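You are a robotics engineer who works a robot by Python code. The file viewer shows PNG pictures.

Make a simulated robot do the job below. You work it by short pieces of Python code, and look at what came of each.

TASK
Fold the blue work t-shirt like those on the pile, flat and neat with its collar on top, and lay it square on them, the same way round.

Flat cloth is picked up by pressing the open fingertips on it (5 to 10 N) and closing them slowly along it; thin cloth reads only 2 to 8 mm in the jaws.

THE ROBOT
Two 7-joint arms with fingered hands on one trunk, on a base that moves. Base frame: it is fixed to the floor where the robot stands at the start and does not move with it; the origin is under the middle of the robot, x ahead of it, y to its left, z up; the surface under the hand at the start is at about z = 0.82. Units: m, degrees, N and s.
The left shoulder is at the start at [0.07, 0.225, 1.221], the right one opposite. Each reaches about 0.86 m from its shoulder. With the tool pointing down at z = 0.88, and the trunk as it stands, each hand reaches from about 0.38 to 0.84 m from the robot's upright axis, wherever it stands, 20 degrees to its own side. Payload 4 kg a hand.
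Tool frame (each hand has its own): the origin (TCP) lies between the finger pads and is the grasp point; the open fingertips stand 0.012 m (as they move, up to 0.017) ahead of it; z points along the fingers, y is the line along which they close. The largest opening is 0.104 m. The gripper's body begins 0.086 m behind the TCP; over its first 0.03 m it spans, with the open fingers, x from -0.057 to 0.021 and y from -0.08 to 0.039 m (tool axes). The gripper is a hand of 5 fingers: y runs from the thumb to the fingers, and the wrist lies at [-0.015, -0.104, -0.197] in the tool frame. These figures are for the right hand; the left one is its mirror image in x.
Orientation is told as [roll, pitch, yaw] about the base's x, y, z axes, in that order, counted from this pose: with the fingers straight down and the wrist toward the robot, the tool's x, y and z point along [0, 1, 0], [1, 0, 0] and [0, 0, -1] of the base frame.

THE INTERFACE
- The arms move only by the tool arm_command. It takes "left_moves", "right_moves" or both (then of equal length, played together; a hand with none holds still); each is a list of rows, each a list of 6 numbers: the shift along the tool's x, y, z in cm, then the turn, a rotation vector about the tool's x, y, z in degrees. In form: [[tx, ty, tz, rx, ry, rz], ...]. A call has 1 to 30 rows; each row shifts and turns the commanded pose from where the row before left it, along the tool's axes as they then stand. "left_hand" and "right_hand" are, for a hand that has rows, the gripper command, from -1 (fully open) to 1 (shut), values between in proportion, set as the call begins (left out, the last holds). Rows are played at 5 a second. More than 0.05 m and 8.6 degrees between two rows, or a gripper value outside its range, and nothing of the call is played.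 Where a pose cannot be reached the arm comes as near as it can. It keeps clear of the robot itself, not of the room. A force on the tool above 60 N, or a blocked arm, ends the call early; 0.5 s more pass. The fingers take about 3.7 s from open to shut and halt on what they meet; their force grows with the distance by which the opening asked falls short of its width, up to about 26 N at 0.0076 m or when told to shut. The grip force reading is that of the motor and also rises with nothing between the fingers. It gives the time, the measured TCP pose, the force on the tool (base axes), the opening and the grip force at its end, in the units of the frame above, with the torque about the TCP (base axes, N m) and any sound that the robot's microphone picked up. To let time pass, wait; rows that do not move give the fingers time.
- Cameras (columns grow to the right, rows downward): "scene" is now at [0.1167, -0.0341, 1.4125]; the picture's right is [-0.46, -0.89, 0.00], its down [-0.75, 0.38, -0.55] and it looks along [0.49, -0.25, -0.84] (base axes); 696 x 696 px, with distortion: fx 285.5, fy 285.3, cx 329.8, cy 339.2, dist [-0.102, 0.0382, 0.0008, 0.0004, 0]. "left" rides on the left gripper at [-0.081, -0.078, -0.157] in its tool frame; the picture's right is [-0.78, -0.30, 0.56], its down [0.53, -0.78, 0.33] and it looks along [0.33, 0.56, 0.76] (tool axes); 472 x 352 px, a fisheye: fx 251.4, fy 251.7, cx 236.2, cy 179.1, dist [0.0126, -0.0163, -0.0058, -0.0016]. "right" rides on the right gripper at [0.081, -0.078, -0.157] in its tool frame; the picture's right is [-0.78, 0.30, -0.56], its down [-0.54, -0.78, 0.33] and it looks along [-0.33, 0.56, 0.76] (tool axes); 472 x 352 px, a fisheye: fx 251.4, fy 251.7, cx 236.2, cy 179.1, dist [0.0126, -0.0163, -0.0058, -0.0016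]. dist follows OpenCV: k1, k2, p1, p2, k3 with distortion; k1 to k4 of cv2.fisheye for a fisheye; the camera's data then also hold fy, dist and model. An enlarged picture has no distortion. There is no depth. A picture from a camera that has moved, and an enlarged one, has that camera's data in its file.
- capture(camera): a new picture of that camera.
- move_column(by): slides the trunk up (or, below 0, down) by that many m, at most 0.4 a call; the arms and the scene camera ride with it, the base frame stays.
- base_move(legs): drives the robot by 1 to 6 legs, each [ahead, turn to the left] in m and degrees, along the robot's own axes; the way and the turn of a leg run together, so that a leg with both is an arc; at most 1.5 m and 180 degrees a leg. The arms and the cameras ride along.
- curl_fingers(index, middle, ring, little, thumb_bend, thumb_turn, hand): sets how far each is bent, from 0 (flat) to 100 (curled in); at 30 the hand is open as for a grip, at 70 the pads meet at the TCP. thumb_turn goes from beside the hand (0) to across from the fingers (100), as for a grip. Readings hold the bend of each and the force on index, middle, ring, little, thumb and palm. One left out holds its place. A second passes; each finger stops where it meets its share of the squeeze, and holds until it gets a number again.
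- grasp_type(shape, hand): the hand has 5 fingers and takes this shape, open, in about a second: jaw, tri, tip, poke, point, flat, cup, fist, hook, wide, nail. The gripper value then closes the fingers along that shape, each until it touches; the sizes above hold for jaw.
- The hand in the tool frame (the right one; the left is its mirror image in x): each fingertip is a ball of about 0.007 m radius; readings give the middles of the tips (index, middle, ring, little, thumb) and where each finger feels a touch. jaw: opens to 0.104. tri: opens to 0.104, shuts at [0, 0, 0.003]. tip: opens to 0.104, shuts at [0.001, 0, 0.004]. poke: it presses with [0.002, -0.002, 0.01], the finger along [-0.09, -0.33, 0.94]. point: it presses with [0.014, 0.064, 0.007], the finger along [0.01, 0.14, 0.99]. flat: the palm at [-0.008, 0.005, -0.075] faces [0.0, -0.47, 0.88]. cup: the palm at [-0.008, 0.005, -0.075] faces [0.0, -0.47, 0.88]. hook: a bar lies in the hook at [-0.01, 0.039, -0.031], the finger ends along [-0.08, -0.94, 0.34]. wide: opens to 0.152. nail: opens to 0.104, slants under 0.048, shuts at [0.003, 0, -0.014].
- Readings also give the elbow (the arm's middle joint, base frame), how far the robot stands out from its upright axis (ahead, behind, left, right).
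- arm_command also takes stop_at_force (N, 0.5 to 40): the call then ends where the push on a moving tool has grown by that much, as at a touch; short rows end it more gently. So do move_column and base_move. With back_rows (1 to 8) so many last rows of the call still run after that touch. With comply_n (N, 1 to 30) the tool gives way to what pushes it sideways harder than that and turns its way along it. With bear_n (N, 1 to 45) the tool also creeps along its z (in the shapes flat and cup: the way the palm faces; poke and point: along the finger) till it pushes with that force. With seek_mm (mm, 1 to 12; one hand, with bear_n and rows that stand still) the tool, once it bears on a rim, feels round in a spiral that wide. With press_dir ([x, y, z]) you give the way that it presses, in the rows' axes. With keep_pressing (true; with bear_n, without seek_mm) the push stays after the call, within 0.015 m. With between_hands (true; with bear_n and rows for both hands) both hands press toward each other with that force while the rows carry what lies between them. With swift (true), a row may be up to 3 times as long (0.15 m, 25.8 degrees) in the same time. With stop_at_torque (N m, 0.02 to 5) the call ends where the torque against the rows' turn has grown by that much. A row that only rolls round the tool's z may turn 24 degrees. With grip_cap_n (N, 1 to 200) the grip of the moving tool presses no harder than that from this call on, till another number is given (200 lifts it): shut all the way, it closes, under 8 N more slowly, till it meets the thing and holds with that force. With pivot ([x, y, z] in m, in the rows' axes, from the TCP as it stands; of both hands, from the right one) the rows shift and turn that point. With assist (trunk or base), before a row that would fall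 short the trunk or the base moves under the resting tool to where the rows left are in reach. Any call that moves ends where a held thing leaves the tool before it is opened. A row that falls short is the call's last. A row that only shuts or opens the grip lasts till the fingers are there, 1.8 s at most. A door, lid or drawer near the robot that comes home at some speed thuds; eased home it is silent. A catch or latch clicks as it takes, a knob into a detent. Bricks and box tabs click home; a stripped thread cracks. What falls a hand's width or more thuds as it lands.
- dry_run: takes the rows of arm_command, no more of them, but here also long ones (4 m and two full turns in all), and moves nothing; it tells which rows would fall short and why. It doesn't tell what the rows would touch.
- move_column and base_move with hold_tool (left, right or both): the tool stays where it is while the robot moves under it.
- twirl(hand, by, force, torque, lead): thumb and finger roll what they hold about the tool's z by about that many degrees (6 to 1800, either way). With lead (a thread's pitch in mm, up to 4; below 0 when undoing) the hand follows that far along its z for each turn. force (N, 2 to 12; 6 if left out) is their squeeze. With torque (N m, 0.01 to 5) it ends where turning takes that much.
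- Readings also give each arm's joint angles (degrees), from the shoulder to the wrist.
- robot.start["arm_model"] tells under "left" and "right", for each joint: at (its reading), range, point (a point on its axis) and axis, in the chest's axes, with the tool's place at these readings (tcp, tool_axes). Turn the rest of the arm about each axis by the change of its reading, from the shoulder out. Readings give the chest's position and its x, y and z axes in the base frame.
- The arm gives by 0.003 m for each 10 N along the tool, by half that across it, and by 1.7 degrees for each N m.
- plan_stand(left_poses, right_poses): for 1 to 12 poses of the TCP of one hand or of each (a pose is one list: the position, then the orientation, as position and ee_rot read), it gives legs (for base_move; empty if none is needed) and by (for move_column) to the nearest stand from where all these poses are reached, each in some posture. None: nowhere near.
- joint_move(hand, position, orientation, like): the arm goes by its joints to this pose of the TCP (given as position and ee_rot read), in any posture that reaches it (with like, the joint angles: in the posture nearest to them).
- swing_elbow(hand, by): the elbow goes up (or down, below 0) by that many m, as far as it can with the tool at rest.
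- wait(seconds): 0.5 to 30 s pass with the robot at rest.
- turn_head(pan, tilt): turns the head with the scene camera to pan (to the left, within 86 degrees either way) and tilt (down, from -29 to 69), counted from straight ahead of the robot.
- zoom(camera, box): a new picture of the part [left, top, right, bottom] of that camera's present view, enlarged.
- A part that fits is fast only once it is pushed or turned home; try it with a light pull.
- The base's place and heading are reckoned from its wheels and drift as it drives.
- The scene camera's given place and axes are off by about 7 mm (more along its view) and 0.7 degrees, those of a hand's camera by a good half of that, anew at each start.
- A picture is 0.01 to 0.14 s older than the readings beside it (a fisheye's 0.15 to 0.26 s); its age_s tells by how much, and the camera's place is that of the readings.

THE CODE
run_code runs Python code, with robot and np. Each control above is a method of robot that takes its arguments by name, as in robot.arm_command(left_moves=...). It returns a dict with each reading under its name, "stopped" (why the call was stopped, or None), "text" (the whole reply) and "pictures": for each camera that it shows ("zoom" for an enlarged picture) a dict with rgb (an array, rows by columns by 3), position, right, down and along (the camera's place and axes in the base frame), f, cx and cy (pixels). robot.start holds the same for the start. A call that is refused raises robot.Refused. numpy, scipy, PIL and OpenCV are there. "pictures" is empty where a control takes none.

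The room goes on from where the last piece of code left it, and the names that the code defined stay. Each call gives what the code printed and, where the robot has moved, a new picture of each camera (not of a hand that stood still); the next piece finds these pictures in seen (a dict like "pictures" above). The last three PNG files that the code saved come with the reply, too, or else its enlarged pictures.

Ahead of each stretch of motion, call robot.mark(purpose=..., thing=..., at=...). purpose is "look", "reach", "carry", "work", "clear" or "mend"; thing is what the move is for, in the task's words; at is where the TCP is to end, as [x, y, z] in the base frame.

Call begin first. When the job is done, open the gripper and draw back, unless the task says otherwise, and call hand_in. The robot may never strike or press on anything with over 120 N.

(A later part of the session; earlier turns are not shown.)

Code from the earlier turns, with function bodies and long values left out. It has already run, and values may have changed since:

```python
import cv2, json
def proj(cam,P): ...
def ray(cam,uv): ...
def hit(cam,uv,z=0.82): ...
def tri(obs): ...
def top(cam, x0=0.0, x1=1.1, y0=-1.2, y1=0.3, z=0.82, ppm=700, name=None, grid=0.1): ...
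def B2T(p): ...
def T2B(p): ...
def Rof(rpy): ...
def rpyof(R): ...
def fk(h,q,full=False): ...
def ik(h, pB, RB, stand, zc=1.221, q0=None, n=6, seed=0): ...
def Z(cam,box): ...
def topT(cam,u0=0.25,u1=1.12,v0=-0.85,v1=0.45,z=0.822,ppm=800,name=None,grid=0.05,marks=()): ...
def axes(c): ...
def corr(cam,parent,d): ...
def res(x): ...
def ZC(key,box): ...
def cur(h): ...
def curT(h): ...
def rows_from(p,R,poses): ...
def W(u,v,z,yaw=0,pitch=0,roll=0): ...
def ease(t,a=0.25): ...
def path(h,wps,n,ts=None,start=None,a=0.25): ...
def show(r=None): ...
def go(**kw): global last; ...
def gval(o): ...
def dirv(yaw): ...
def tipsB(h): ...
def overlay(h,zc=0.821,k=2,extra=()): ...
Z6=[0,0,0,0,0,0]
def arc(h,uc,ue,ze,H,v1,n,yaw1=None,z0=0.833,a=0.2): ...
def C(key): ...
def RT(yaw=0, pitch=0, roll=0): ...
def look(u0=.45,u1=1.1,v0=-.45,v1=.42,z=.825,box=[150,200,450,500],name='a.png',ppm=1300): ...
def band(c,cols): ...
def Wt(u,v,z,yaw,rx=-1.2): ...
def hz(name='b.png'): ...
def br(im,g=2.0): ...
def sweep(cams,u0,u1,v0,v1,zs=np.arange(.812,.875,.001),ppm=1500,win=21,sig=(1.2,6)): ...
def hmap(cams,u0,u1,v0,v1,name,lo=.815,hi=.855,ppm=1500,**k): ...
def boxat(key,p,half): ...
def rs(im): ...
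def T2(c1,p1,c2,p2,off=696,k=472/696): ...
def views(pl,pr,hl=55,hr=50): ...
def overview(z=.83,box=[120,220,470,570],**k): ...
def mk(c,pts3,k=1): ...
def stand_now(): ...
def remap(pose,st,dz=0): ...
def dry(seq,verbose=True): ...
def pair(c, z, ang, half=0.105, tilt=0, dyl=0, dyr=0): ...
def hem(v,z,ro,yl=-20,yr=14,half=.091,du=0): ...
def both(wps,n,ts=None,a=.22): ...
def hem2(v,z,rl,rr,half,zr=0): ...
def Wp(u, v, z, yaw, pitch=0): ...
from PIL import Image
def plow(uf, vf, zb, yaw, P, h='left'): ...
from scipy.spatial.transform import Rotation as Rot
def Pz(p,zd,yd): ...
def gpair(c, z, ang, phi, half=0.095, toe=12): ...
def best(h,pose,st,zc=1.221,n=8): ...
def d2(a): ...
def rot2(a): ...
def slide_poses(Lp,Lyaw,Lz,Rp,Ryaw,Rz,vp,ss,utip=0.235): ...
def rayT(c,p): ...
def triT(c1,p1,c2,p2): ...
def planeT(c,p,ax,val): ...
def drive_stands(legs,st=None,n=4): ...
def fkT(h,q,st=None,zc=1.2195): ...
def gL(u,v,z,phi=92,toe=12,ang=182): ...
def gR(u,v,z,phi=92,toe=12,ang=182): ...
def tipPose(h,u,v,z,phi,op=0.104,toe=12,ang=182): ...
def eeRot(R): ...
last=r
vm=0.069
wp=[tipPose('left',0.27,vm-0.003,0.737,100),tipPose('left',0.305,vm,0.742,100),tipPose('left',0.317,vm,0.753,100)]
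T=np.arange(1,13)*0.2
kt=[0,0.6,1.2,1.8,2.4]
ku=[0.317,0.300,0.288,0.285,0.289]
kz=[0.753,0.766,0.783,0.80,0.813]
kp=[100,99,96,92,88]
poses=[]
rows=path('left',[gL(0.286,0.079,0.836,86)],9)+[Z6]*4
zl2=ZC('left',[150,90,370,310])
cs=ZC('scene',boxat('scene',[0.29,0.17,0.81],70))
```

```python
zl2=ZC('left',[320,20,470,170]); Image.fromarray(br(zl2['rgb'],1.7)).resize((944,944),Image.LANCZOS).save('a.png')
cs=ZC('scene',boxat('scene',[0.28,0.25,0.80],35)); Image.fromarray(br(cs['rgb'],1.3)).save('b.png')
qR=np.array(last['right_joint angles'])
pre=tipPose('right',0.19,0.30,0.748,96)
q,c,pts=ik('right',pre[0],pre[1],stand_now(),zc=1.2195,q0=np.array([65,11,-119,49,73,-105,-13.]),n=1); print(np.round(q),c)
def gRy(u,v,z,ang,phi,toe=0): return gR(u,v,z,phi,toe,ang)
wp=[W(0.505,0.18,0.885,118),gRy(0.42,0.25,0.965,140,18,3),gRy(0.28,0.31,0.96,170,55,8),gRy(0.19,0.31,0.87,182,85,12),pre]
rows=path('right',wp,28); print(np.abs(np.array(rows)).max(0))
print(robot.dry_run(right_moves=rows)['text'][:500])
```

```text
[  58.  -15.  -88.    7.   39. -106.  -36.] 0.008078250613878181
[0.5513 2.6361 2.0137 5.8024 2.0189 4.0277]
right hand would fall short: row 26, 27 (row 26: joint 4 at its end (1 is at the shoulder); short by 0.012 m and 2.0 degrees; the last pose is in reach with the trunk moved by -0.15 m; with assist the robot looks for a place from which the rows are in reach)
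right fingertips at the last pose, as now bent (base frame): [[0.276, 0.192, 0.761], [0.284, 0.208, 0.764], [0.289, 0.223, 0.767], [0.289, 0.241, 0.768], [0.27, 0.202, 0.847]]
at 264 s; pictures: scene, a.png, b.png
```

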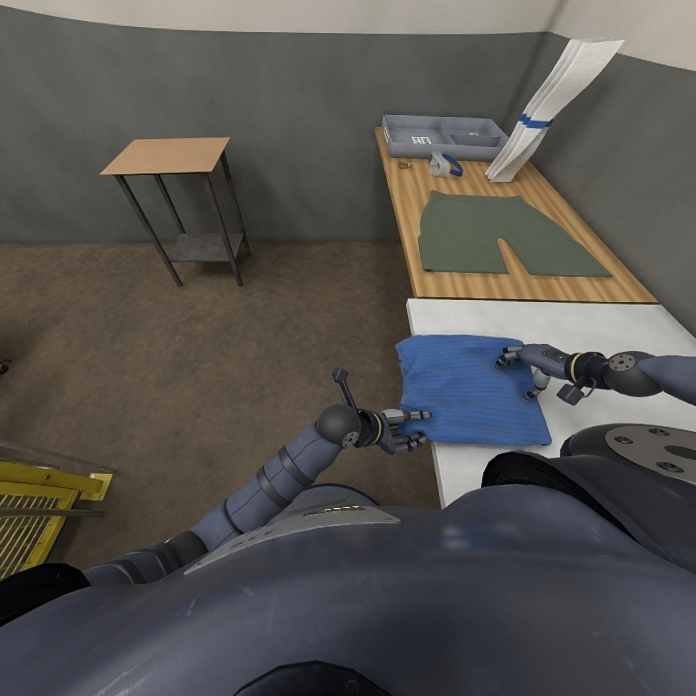

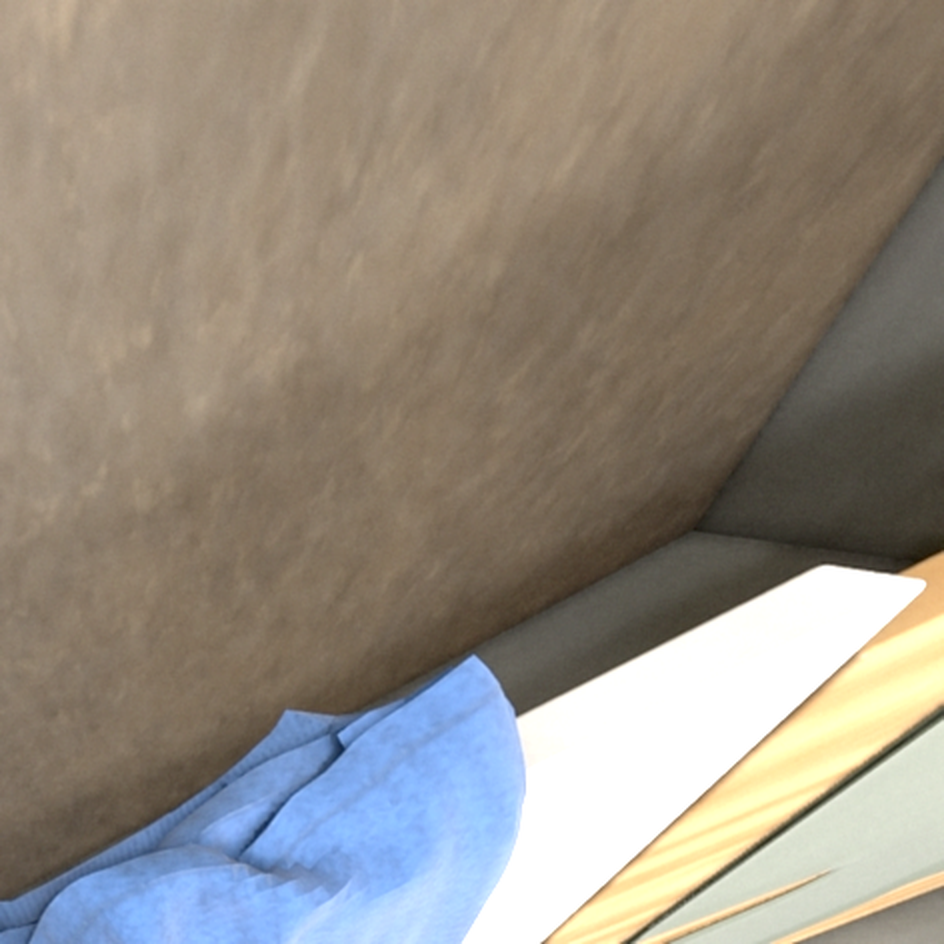

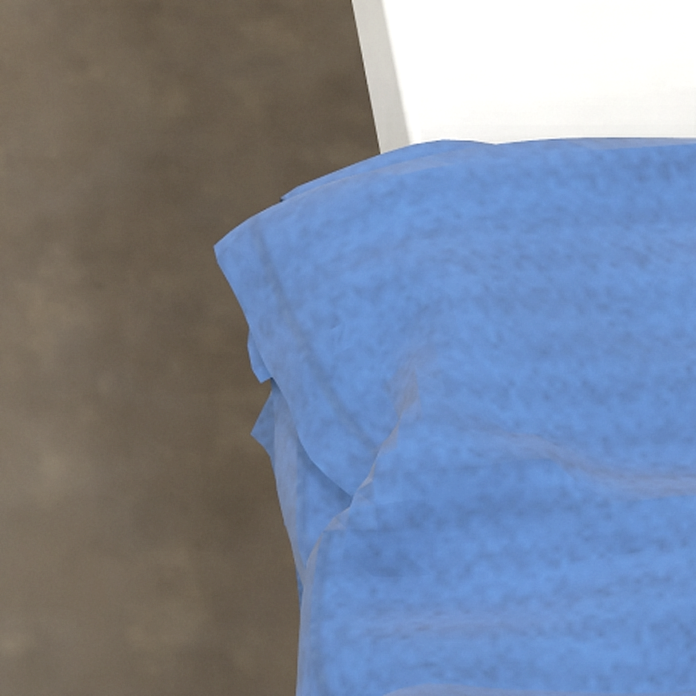

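```python
print('tip',triT(zl2,np.array((286,710))/2,cs,(251,434)))
print('hem',triT(zl2,np.array((473,655))/2,cs,(214,247)))
print('in',triT(zl2,np.array((343,749))/2,cs,(260,382)))
print('sh corner',[planeT(cs,(281,200),2,z) for z in (0.785,0.80)])
print('edge',planeT(cs,(385,5),2,0.818),planeT(cs,(410,140),2,0.818),planeT(cs,(378,150),2,0.79))
for u,v,z,phi,toe in [(0.225,0.285,0.752,92,10),(0.225,0.28,0.752,88,8),(0.225,0.28,0.752,96,8),(0.27,0.272,0.750,94,10),(0.305,0.27,0.762,96,10),(0.28,0.27,0.812,88,12)]:
    p=tipPose('right',u,v,z,phi,toe=toe)
    q,c,pts=ik('right',p[0],p[1],stand_now(),zc=1.2195,q0=np.array([65,11,-119,49,73,-105,-13.]),n=1); print(u,v,z,phi,toe,np.round(q),'%.0e'%c, 'cam',np.round(B2T(p[0]+p[1]@np.array([0.081,-0.078,-0.157])),3))
p=cur('left'); print(np.round(B2T(p[0]+p[1]@np.array([-0.081,-0.078,-0.157])),3))
```

```text
tip (array([0.2598, 0.2442, 0.7675]), 0.004)
hem (array([0.2461, 0.2805, 0.8015]), 0.0029)
in (array([0.2537, 0.2375, 0.8055]), 0.0032)
sh corner [array([0.2709, 0.3066, 0.785 ]), array([0.2667, 0.2963, 0.8   ])]
edge [0.2966 0.3503 0.818 ] [0.2978 0.3049 0.818 ] [0.2981 0.3213 0.79  ]
0.225 0.285 0.752 92 10 [  67.    3. -114.   42.   71. -108.  -20.] 2e-07 cam [0.048 0.216 0.883]
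0.225 0.28 0.752 88 8 [  70.    7. -116.   53.   75. -104.  -17.] 1e-07 cam [0.06  0.206 0.895]
0.225 0.28 0.752 96 8 [  65.    0. -114.   39.   68. -110.  -21.] 2e-07 cam [0.042 0.205 0.87 ]
0.27 0.272 0.75 94 10 [  69.   10. -119.   54.   75. -106.  -14.] 2e-07 cam [0.089 0.203 0.874]
0.305 0.27 0.762 96 10 [  71.   15. -122.   60.   76. -106.  -12.] 1e-07 cam [0.119 0.201 0.88 ]
0.28 0.27 0.812 88 12 [  82.   19. -124.   72.   86. -104.   -9.] 1e-07 cam [0.11  0.208 0.955]
[0.12  0.121 0.924]
at 264 s; pictures: none, as the robot has not moved
```

```python
pre=tipPose('right',0.222,0.286,0.752,92,toe=10)
wp=[W(0.507,0.18,0.885,118),gRy(0.42,0.24,0.96,140,18,3),gRy(0.29,0.29,0.965,170,55,8),gRy(0.212,0.29,0.885,182,84,10),pre]
rows=path('right',wp,27); print(np.abs(np.array(rows)).max(0))
d=robot.dry_run(right_moves=rows)['text']; print(d[:400])
# lowest fingertip along the way
p,R=cur('right')
for rw in rows:
    p=p+R@np.array(rw[:3])/100; R=R@Rot.from_rotvec(rw[3:],degrees=True).as_matrix()
    print(np.round(B2T(p+R@np.array([-0.011,0.059,0.004])),3),end=' ')
```

```text
[0.7013 2.5966 1.9288 6.1073 2.116  4.1297]
every row is in reach
right fingertips at the last pose, as now bent (base frame): [[0.302, 0.167, 0.765], [0.31, 0.182, 0.768], [0.315, 0.198, 0.771], [0.314, 0.216, 0.773], [0.302, 0.174, 0.851]]
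[0.495 0.235 0.838] [0.495 0.235 0.846] [0.493 0.235 0.86 ] [0.49  0.237 0.876] [0.484 0.239 0.889] [0.471 0.244 0.903] [0.452 0.254 0.918] [0.429 0.265 0.929] [0.405 0.276 0.936] [0.384 0.284 0.937] [0.363 0.29  0.933] [0.343 0.296 0.929] [0.322 0.301 0.925] [0.302 0.305 0.921] [0.283 0.306 0.918] [0.267 0.306 0.914] [0.252 0.305 0.908] [0.237 0.305 0.894] [0.222 0.303 0.873] [0.213 0.302 0.85 ] [0.211 0.3   0.827] [0.213 0.298 0.808] [0.215 0.295 0.789] [0.218 0.291 0.773] [0.22  0.289 0.762] [0.222 0.287 0.754] [0.222 0.286 0.752]
at 264 s; pictures: scene
```

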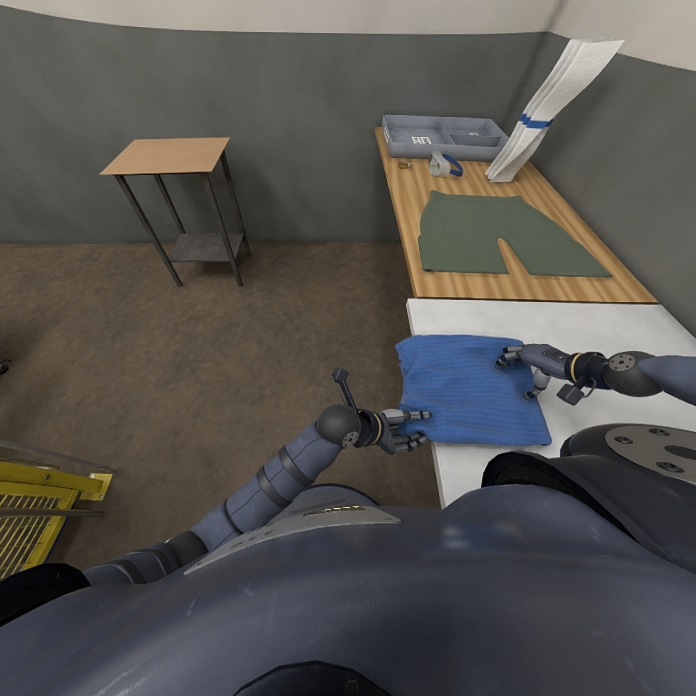

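```python
robot.mark(purpose="reach",thing="far shoulder of the blue work t-shirt",at=list(gR(0.289,0.264,0.836,86)[0]))
r=go(right_moves=rows,right_hand=-1)
print(np.round([B2T(p) for p in tipsB('right')],3))
zr=ZC('right',[60,90,320,350]); Image.fromarray(br(zr['rgb'],1.7)).resize((944,944),Image.LANCZOS).save('a.png')
```

```text
stopped None clock 271.4 base [ 0.1076 -0.2494] 104.7 chest z 1.2188
left [0.2865 0.0797 0.8358] [  -6.2   86.4 -172.2] F [-3.3, -2.3, -2.6] open 0.0 grip 12.0 ff [0.0, 0.0, 0.0, 0.0, 0.0, 0.0] q [5.1, -1.4, -60.6, 101.3, 28.5, -61.7, 147.5] elb [-0.1151 -0.1914  0.892 ]
right [0.2147 0.2737 0.8084] [171.   88.1 -17.1] F [-4.7, -1.0, -4.7] open 0.1039 grip 0.2 ff [0.0, 0.1, 0.0, 0.0, 0.1, 0.1] q [68.7, 2.1, -120.6, 43.2, 78.6, -105.2, -19.0] elb [0.223  0.1721 1.089 ]
  > right joints allow a turn about the tool's z of: [80.0, -20.0]
[[0.219 0.267 0.75 ]
 [0.222 0.283 0.747]
 [0.221 0.3   0.748]
 [0.206 0.317 0.754]
 [0.215 0.274 0.869]]
at 271 s; pictures: scene, right, a.png
```

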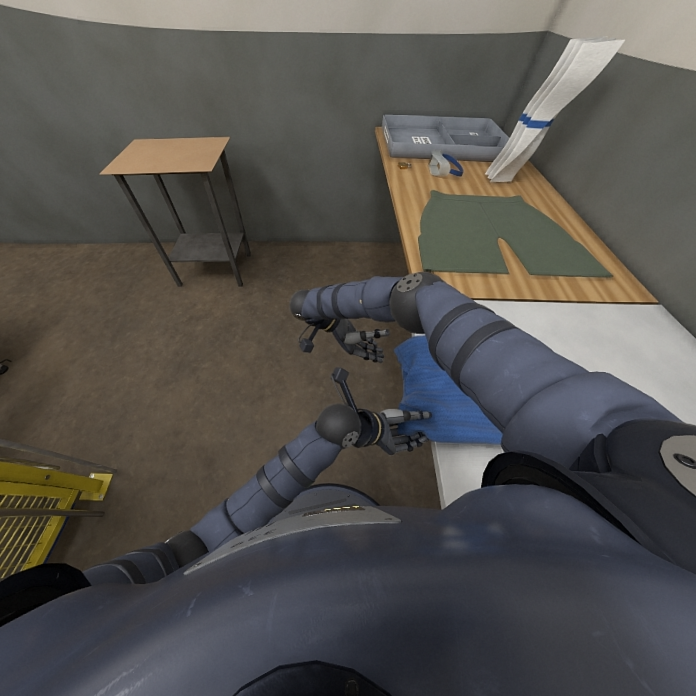

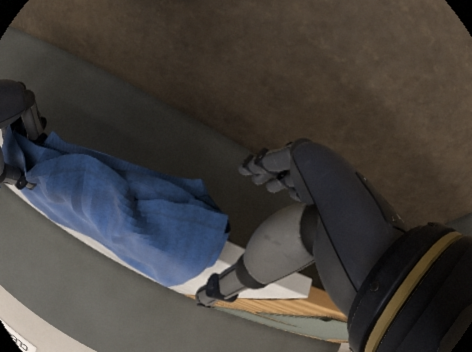

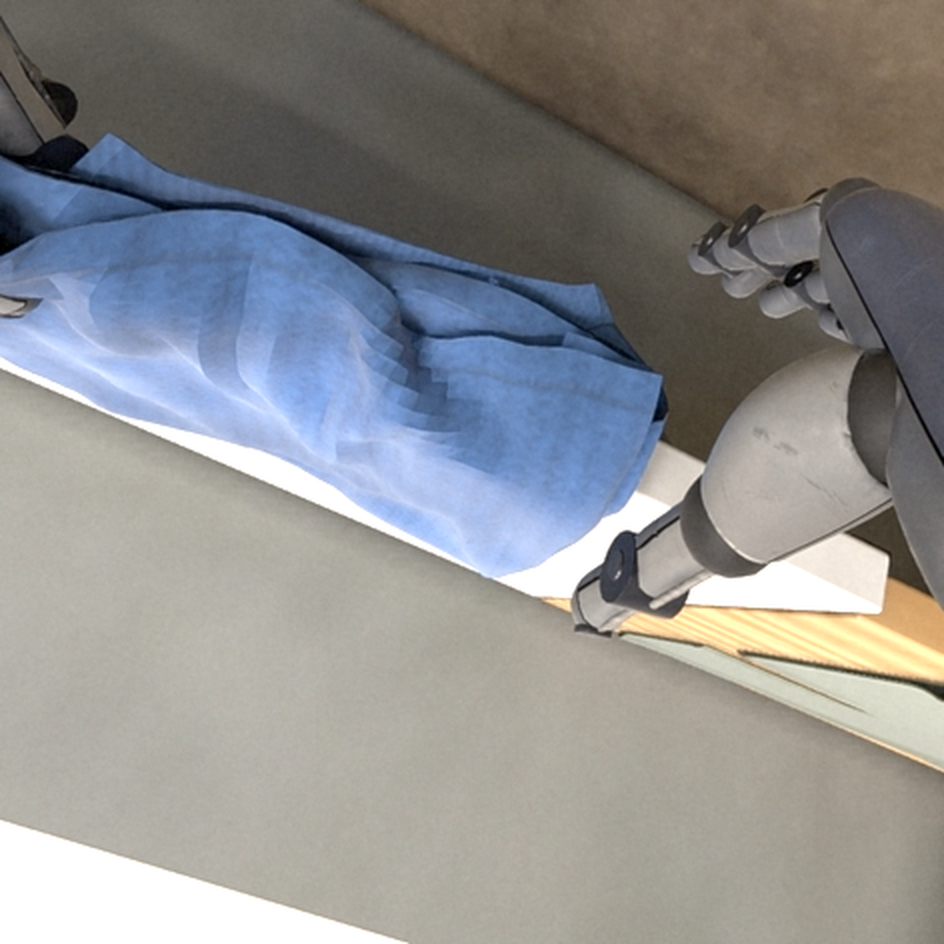

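```python
vm=0.274
wp=[tipPose('right',0.268,vm+0.003,0.752,94,toe=11),tipPose('right',0.299,vm,0.766,96,toe=12)]
rows=path('right',wp,8)
print(robot.dry_run(right_moves=rows)['text'][:60])
r=go(right_moves=rows)
print(np.round([B2T(p) for p in tipsB('right')],3))
kt=[0,0.6,1.2,2.0]; ku=[0.299,0.288,0.284,0.286]; kz=[0.766,0.780,0.796,0.813]; kp=[96,95,92,88]
poses=[]
for t in np.arange(1,11)*0.2:
    op=max(0.06,0.104-0.0285*t)
    poses.append(tipPose('right',np.interp(t,kt,ku),vm,np.interp(t,kt,kz),np.interp(t,kt,kp),op))
rows=rows_from(*cur('right'),poses)
d=robot.dry_run(right_moves=rows)['text']; print(d[:100])
if d.startswith('every') and r['stopped'] is None:
    r=go(right_moves=rows,right_hand=gval(0.06))
print(np.round([B2T(p) for p in tipsB('right')],3))
zr=ZC('right',[100,90,340,330]); Image.fromarray(br(zr['rgb'],1.7)).resize((944,944),Image.LANCZOS).save('a.png')
zl2=ZC('left',[300,0,470,170]); Image.fromarray(br(zl2['rgb'],1.7)).resize((944,944),Image.LANCZOS).save('b.png')
```

```text
every row is in reach
right fingertips at the last pose, as 
stopped None clock 273.4 base [ 0.1076 -0.2494] 104.7 chest z 1.2188
left [0.2864 0.0797 0.8357] [  -6.2   86.4 -172.1] F [-3.4, -2.3, -2.5] open 0.0 grip 12.3 ff [0.1, 0.1, 0.1, 0.0, 0.0, 0.1] q [5.1, -1.4, -60.6, 101.3, 28.5, -61.7, 147.5] elb [-0.1151 -0.1914  0.892 ]
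right [0.2873 0.2644 0.8235] [-166.5   84.     3.7] F [-5.2, -1.8, -7.2] open 0.1039 grip 0.0 ff [0.1, 0.0, 0.0, 0.0, 0.0, 0.1] q [71.5, 14.3, -121.6, 59.0, 76.6, -107.2, -12.1] elb [0.2904 0.1894 1.106 ]
  > right joints allow a turn about the tool's z of: [70.0, -40.0]
[[0.295 0.258 0.765]
 [0.299 0.275 0.763]
 [0.298 0.292 0.765]
 [0.283 0.309 0.77 ]
 [0.283 0.264 0.884]]
every row is in reach
right fingertips at the last pose, as now bent (base frame): [[0.353, 0.136, 0
stopped None clock 276.0 base [ 0.1076 -0.2494] 104.7 chest z 1.2179
left [0.2865 0.0797 0.8358] [  -6.3   86.4 -172.3] F [-3.8, -1.9, -2.4] open 0.0 grip 11.6 ff [0.0, 0.2, 0.1, 0.0, 0.0, 0.0] q [5.1, -1.4, -60.6, 101.4, 28.5, -61.8, 147.6] elb [-0.1151 -0.1914  0.891 ]
right [0.278  0.2644 0.8509] [  11.2   87.9 -178.6] F [-4.0, -3.0, -4.7] open 0.0597 grip 0.0 ff [0.0, 0.0, 0.1, 0.1, 0.1, 0.0] q [77.5, 19.7, -118.8, 69.9, 80.0, -105.3, -10.5] elb [0.3187 0.1996 1.14  ]
  > right joints allow a turn about the tool's z of: [80.0, -50.0]
[[0.28  0.259 0.814]
 [0.282 0.275 0.813]
 [0.281 0.292 0.814]
 [0.27  0.309 0.811]
 [0.282 0.263 0.889]]
at 276 s; pictures: scene, right, a.png, b.png
```

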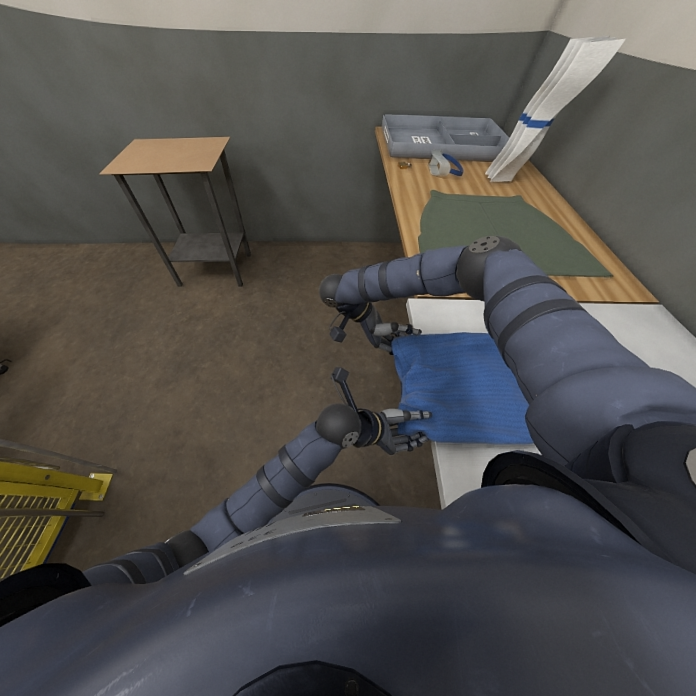

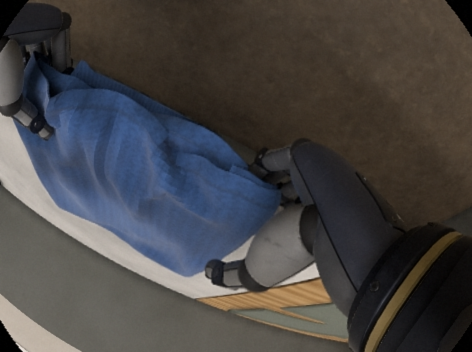

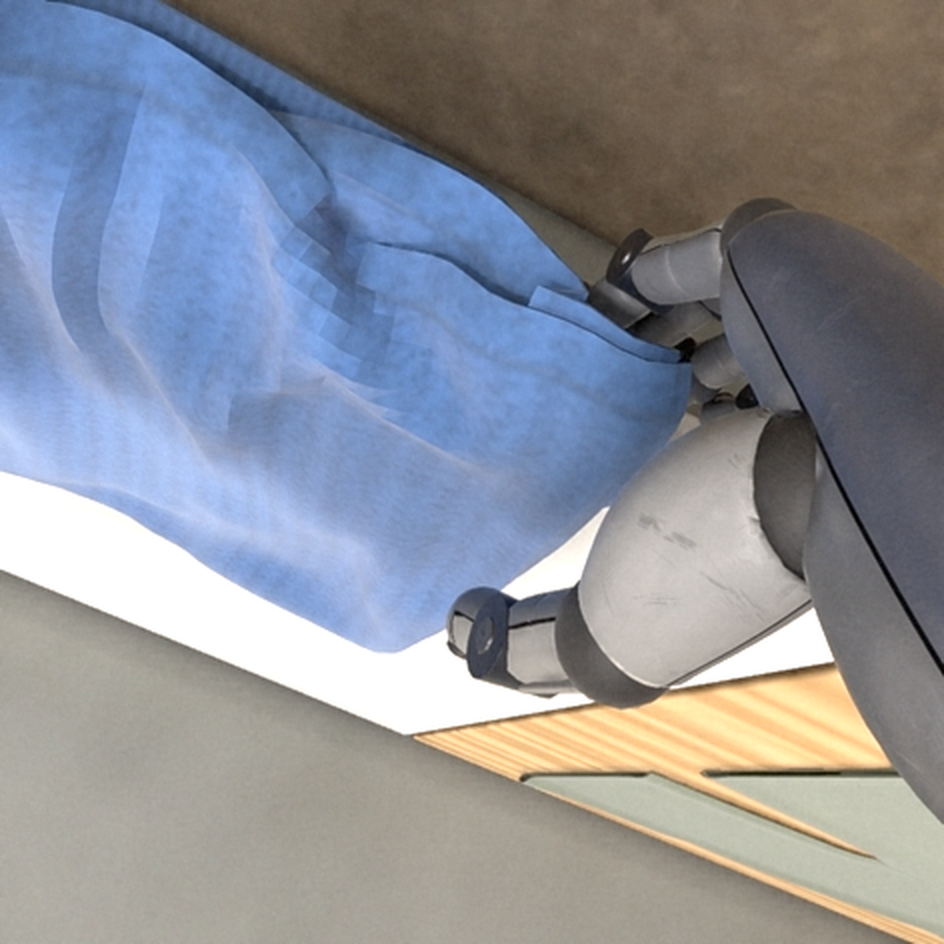

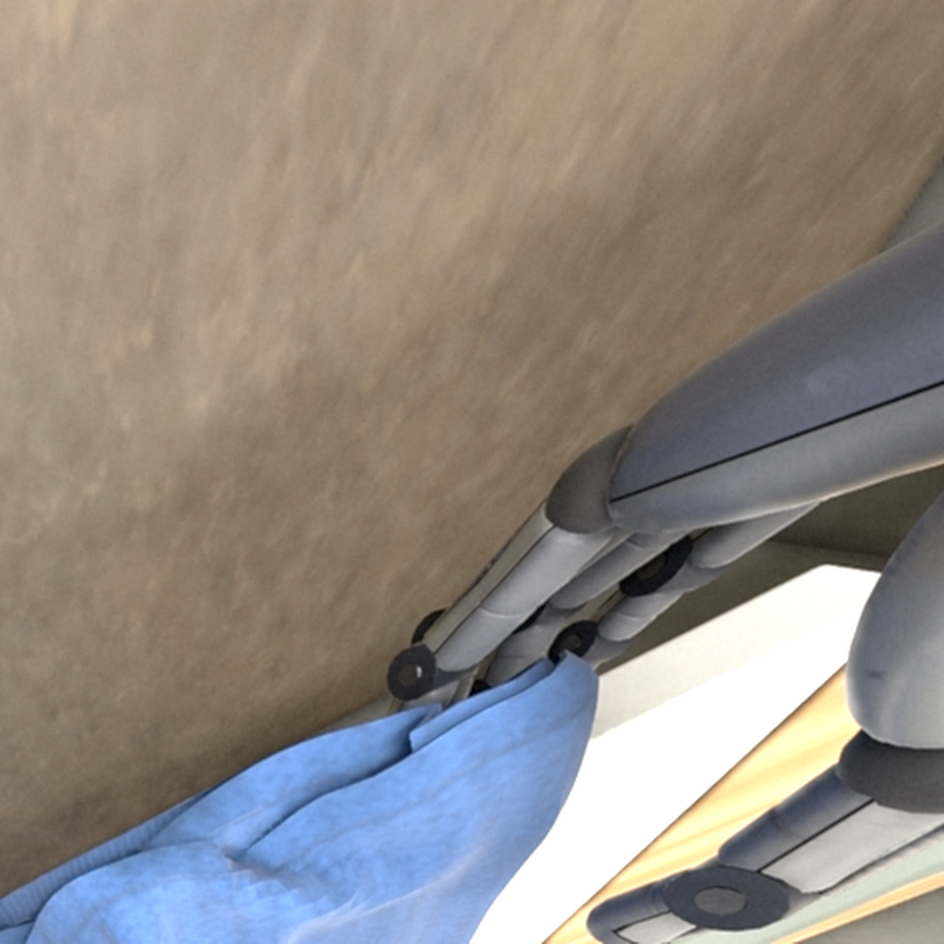

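```python
zr=ZC('right',[195,120,295,220]); 
zl2=ZC('left',[335,55,435,155]); 
cs=ZC('scene',boxat('scene',[0.27,0.24,0.81],28))
pts=[T2B(p) for p in ([0.232,0.247,0.822],[0.26,0.244,0.7675],[0.25,0.245,0.80],[0.28,0.259,0.814])]
def ov(c,g,name,k):
    im=Image.fromarray(br(c['rgb'],g)); im=im.resize((int(im.width*k),int(im.height*k)),Image.LANCZOS); a=np.array(im)
    for i,p in enumerate(pts):
        x,y=np.ravel(proj(c,np.array(p)))[:2]*k; cv2.circle(a,(int(x),int(y)),5,(255,0,0),1); cv2.putText(a,str(i),(int(x)+6,int(y)),0,0.6,(255,0,0),1)
    Image.fromarray(a).save(name)
ov(zr,2.3,'a.png',2); ov(zl2,2.3,'b.png',2); ov(cs,1.3,'c.png',1.3)
```

```text
at 276 s; pictures: a.png, b.png, c.png
```

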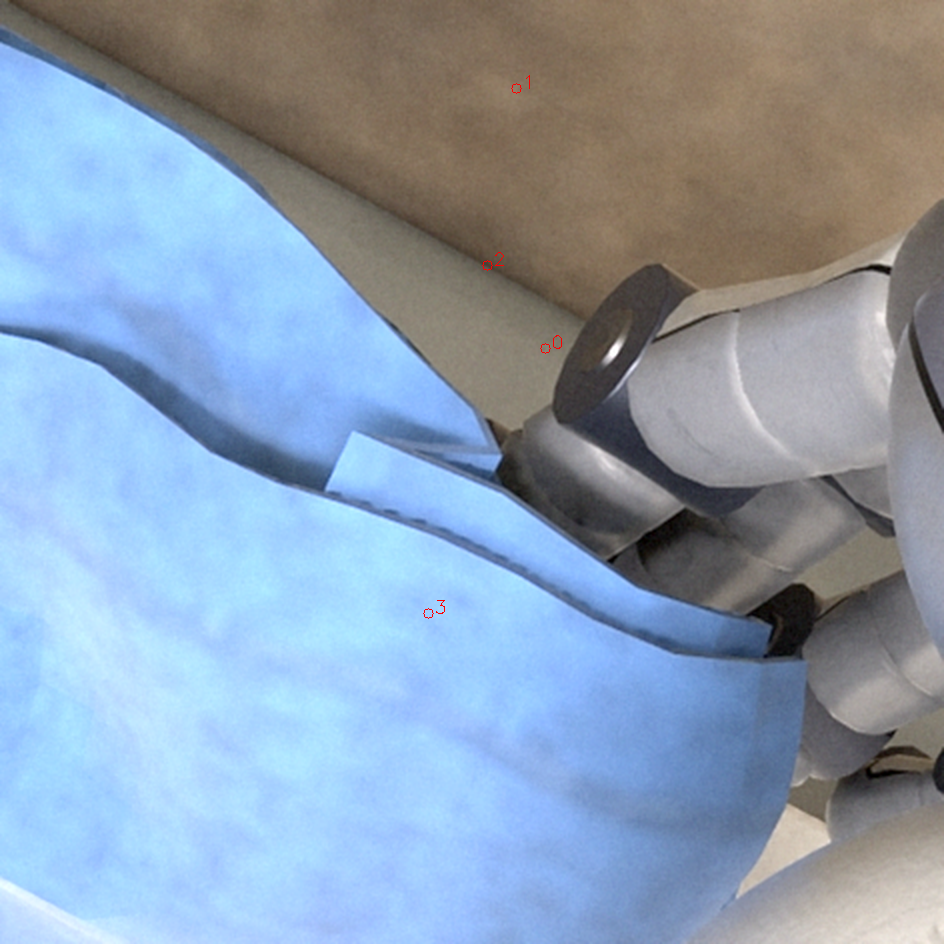

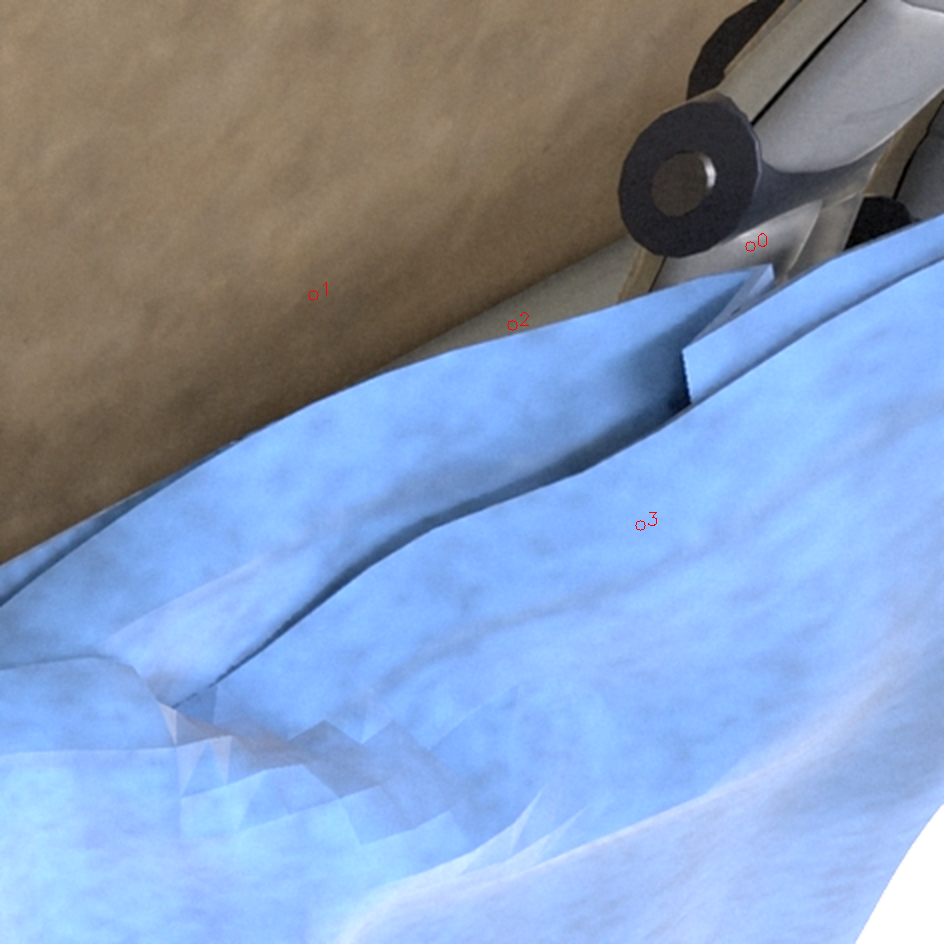

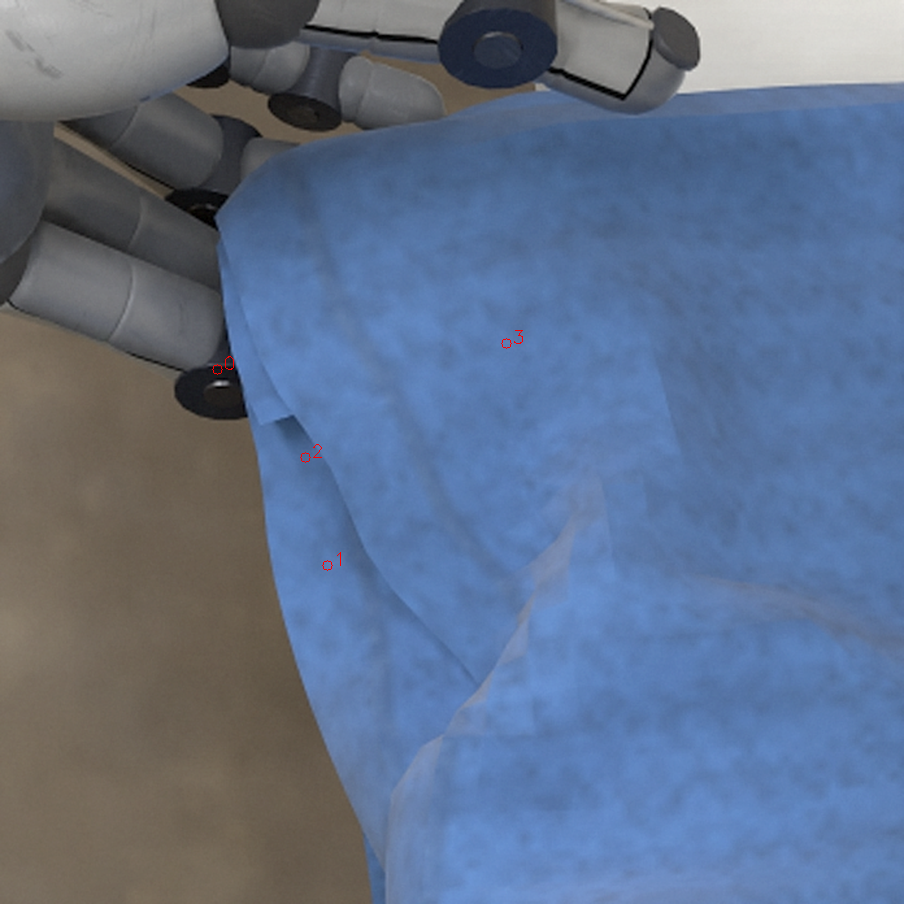

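```python
robot.mark(purpose="mend",thing="far shoulder of the blue work t-shirt",at=list(tipPose('right',0.262,vm,0.818,93,0.06)[0]))
rows=path('right',[tipPose('right',0.261,vm+0.002,0.818,92,0.06)],5)
d=robot.dry_run(right_moves=rows)['text']; print(d[:100])
r=go(right_moves=rows)
print(np.round([B2T(p) for p in tipsB('right')],3))
zr=ZC('right',[175,100,315,240]); 
zl2=ZC('left',[325,35,455,165]); 
ov(zr,2.0,'a.png',2); ov(zl2,2.0,'b.png',2)
```

```text
every row is in reach
right fingertips at the last pose, as now bent (base frame): [[0.333, 0.146, 0
stopped None clock 277.5 base [ 0.1076 -0.2494] 104.7 chest z 1.2179
left [0.2865 0.0797 0.8357] [  -6.1   86.4 -172.1] F [-3.8, -1.9, -2.5] open 0.0 grip 12.2 ff [0.0, 0.0, 0.0, 0.0, 0.0, 0.0] q [5.1, -1.4, -60.6, 101.4, 28.5, -61.8, 147.6] elb [-0.1151 -0.1914  0.891 ]
right [0.2504 0.2662 0.8544] [-168.6   87.9    1.5] F [-4.8, -1.7, -6.7] open 0.0597 grip 0.0 ff [0.0, 0.0, 0.0, 0.0, 0.0, 0.1] q [75.7, 13.1, -119.0, 62.2, 80.3, -109.1, -11.2] elb [0.2815 0.1955 1.128 ]
  > right joints allow a turn about the tool's z of: [80.0, -40.0]
[[0.255 0.26  0.818]
 [0.257 0.277 0.817]
 [0.256 0.294 0.818]
 [0.246 0.311 0.814]
 [0.252 0.265 0.892]]
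at 278 s; pictures: scene, right, a.png, b.png
```

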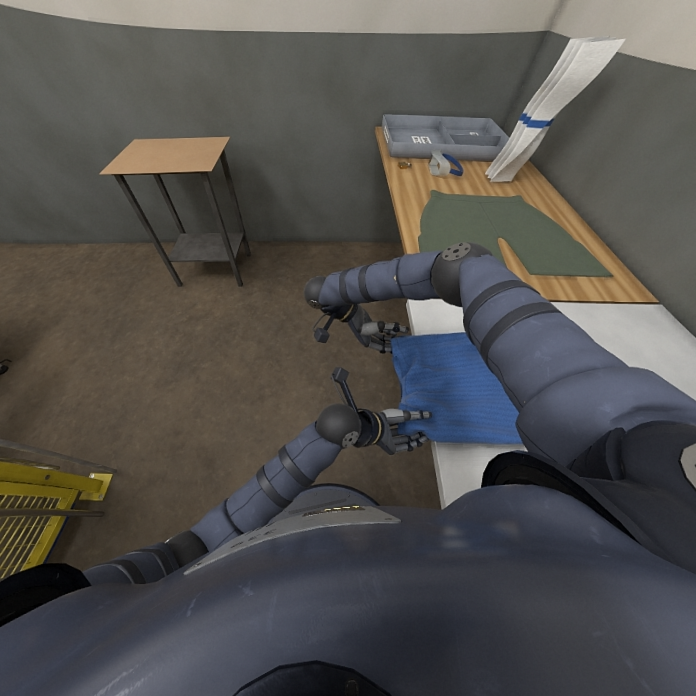

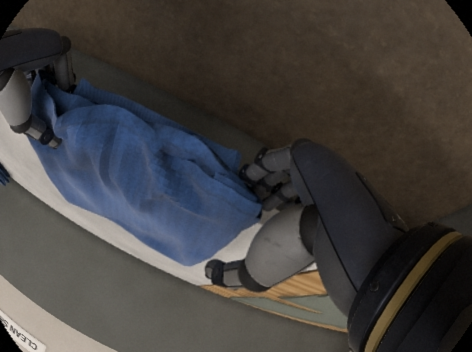

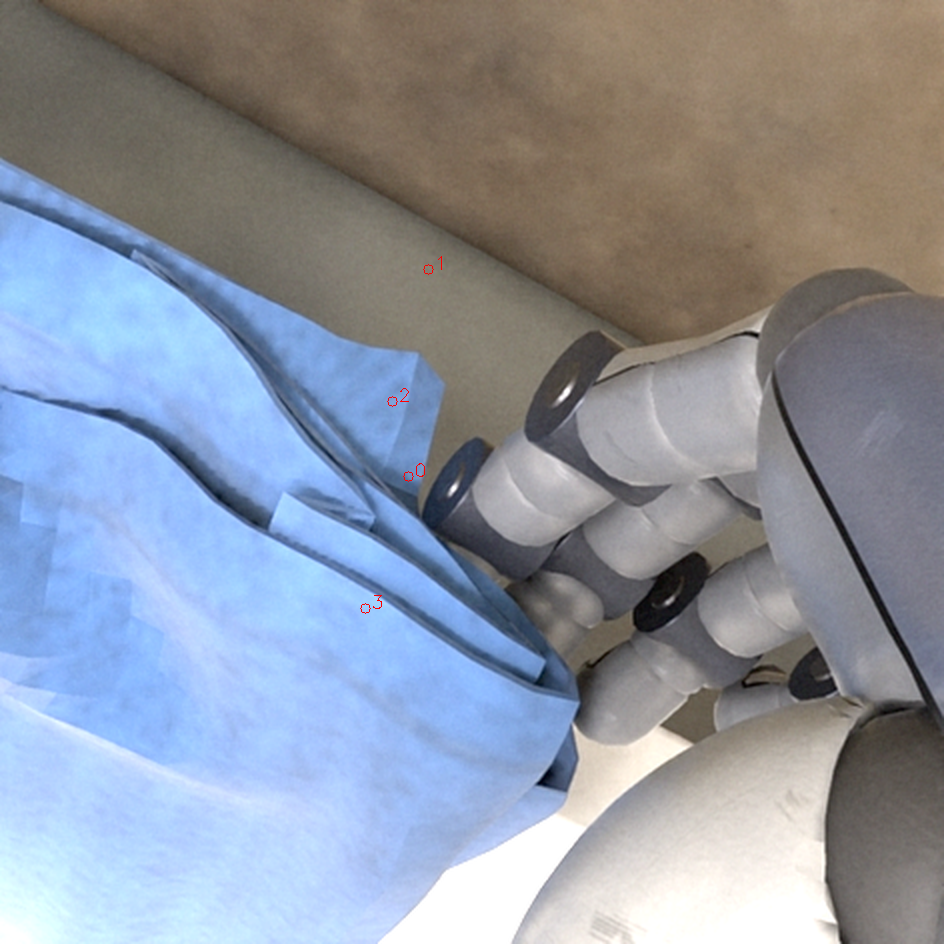

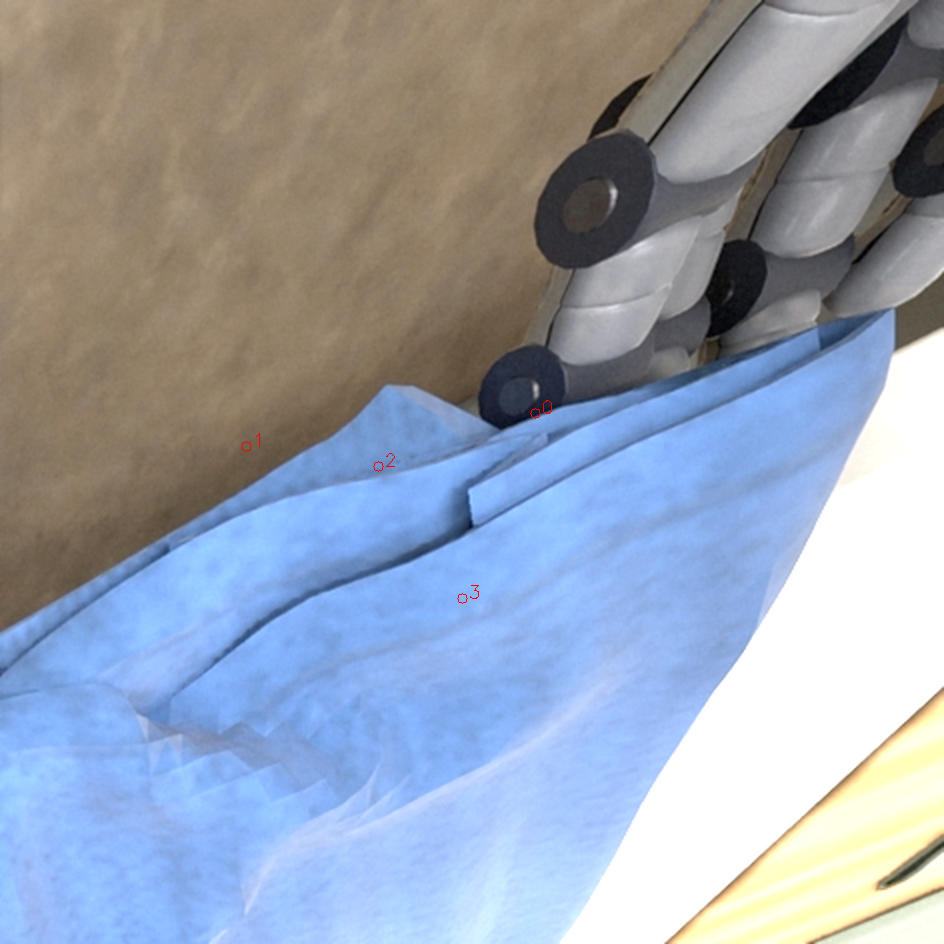

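```python
robot.mark(purpose="reach",thing="far shoulder of the blue work t-shirt",at=list(gR(0.289,0.264,0.838,86)[0]))
kt=[0,0.8,1.4,2.2]; ku=[0.261,0.262,0.276,0.294]; kz=[0.817,0.838,0.838,0.833]; kp=[92,94,95,95]
poses=[]
for t in np.arange(1,12)*0.2:
    op=max(0.04,0.06-0.0285*t)
    poses.append(tipPose('right',np.interp(t,kt,ku),vm+0.001,np.interp(t,kt,kz),np.interp(t,kt,kp),op))
rows=rows_from(*cur('right'),poses)
d=robot.dry_run(right_moves=rows)['text']; print(d[:200])
if d.startswith('every'):
    r=go(right_moves=rows,right_hand=gval(0.04))
print(np.round([B2T(p) for p in tipsB('right')],3))
zr=ZC('right',[175,100,315,240]); 
zl2=ZC('left',[325,45,455,175]); 
ov(zr,2.0,'a.png',2); ov(zl2,2.0,'b.png',2)
```

```text
every row is in reach
right fingertips at the last pose, as now bent (base frame): [[0.364, 0.133, 0.823], [0.373, 0.148, 0.823], [0.378, 0.163, 0.823], [0.376, 0.184, 0.819], [0.36, 0.141, 0.897]]
stopped None clock 280.2 base [ 0.1076 -0.2494] 104.7 chest z 1.2179
left [0.2865 0.0797 0.8357] [  -6.2   86.4 -172.1] F [-3.8, -1.9, -2.5] open 0.0 grip 12.0 ff [0.0, 0.1, 0.0, 0.1, 0.0, 0.0] q [5.1, -1.4, -60.6, 101.4, 28.5, -61.8, 147.6] elb [-0.1151 -0.1914  0.891 ]
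right [0.2819 0.2658 0.8594] [-168.5   85.3    1.5] F [-4.2, -1.0, -6.0] open 0.0401 grip 0.2 ff [0.1, 0.0, 0.0, 0.0, 0.0, 0.0] q [76.2, 17.0, -120.1, 65.9, 78.7, -110.1, -10.7] elb [0.3042 0.1981 1.132 ]
  > right joints allow a turn about the tool's z of: [70.0, -40.0]
[[0.287 0.26  0.834]
 [0.289 0.275 0.834]
 [0.289 0.293 0.832]
 [0.28  0.311 0.83 ]
 [0.282 0.266 0.887]]
at 280 s; pictures: scene, right, a.png, b.png
```

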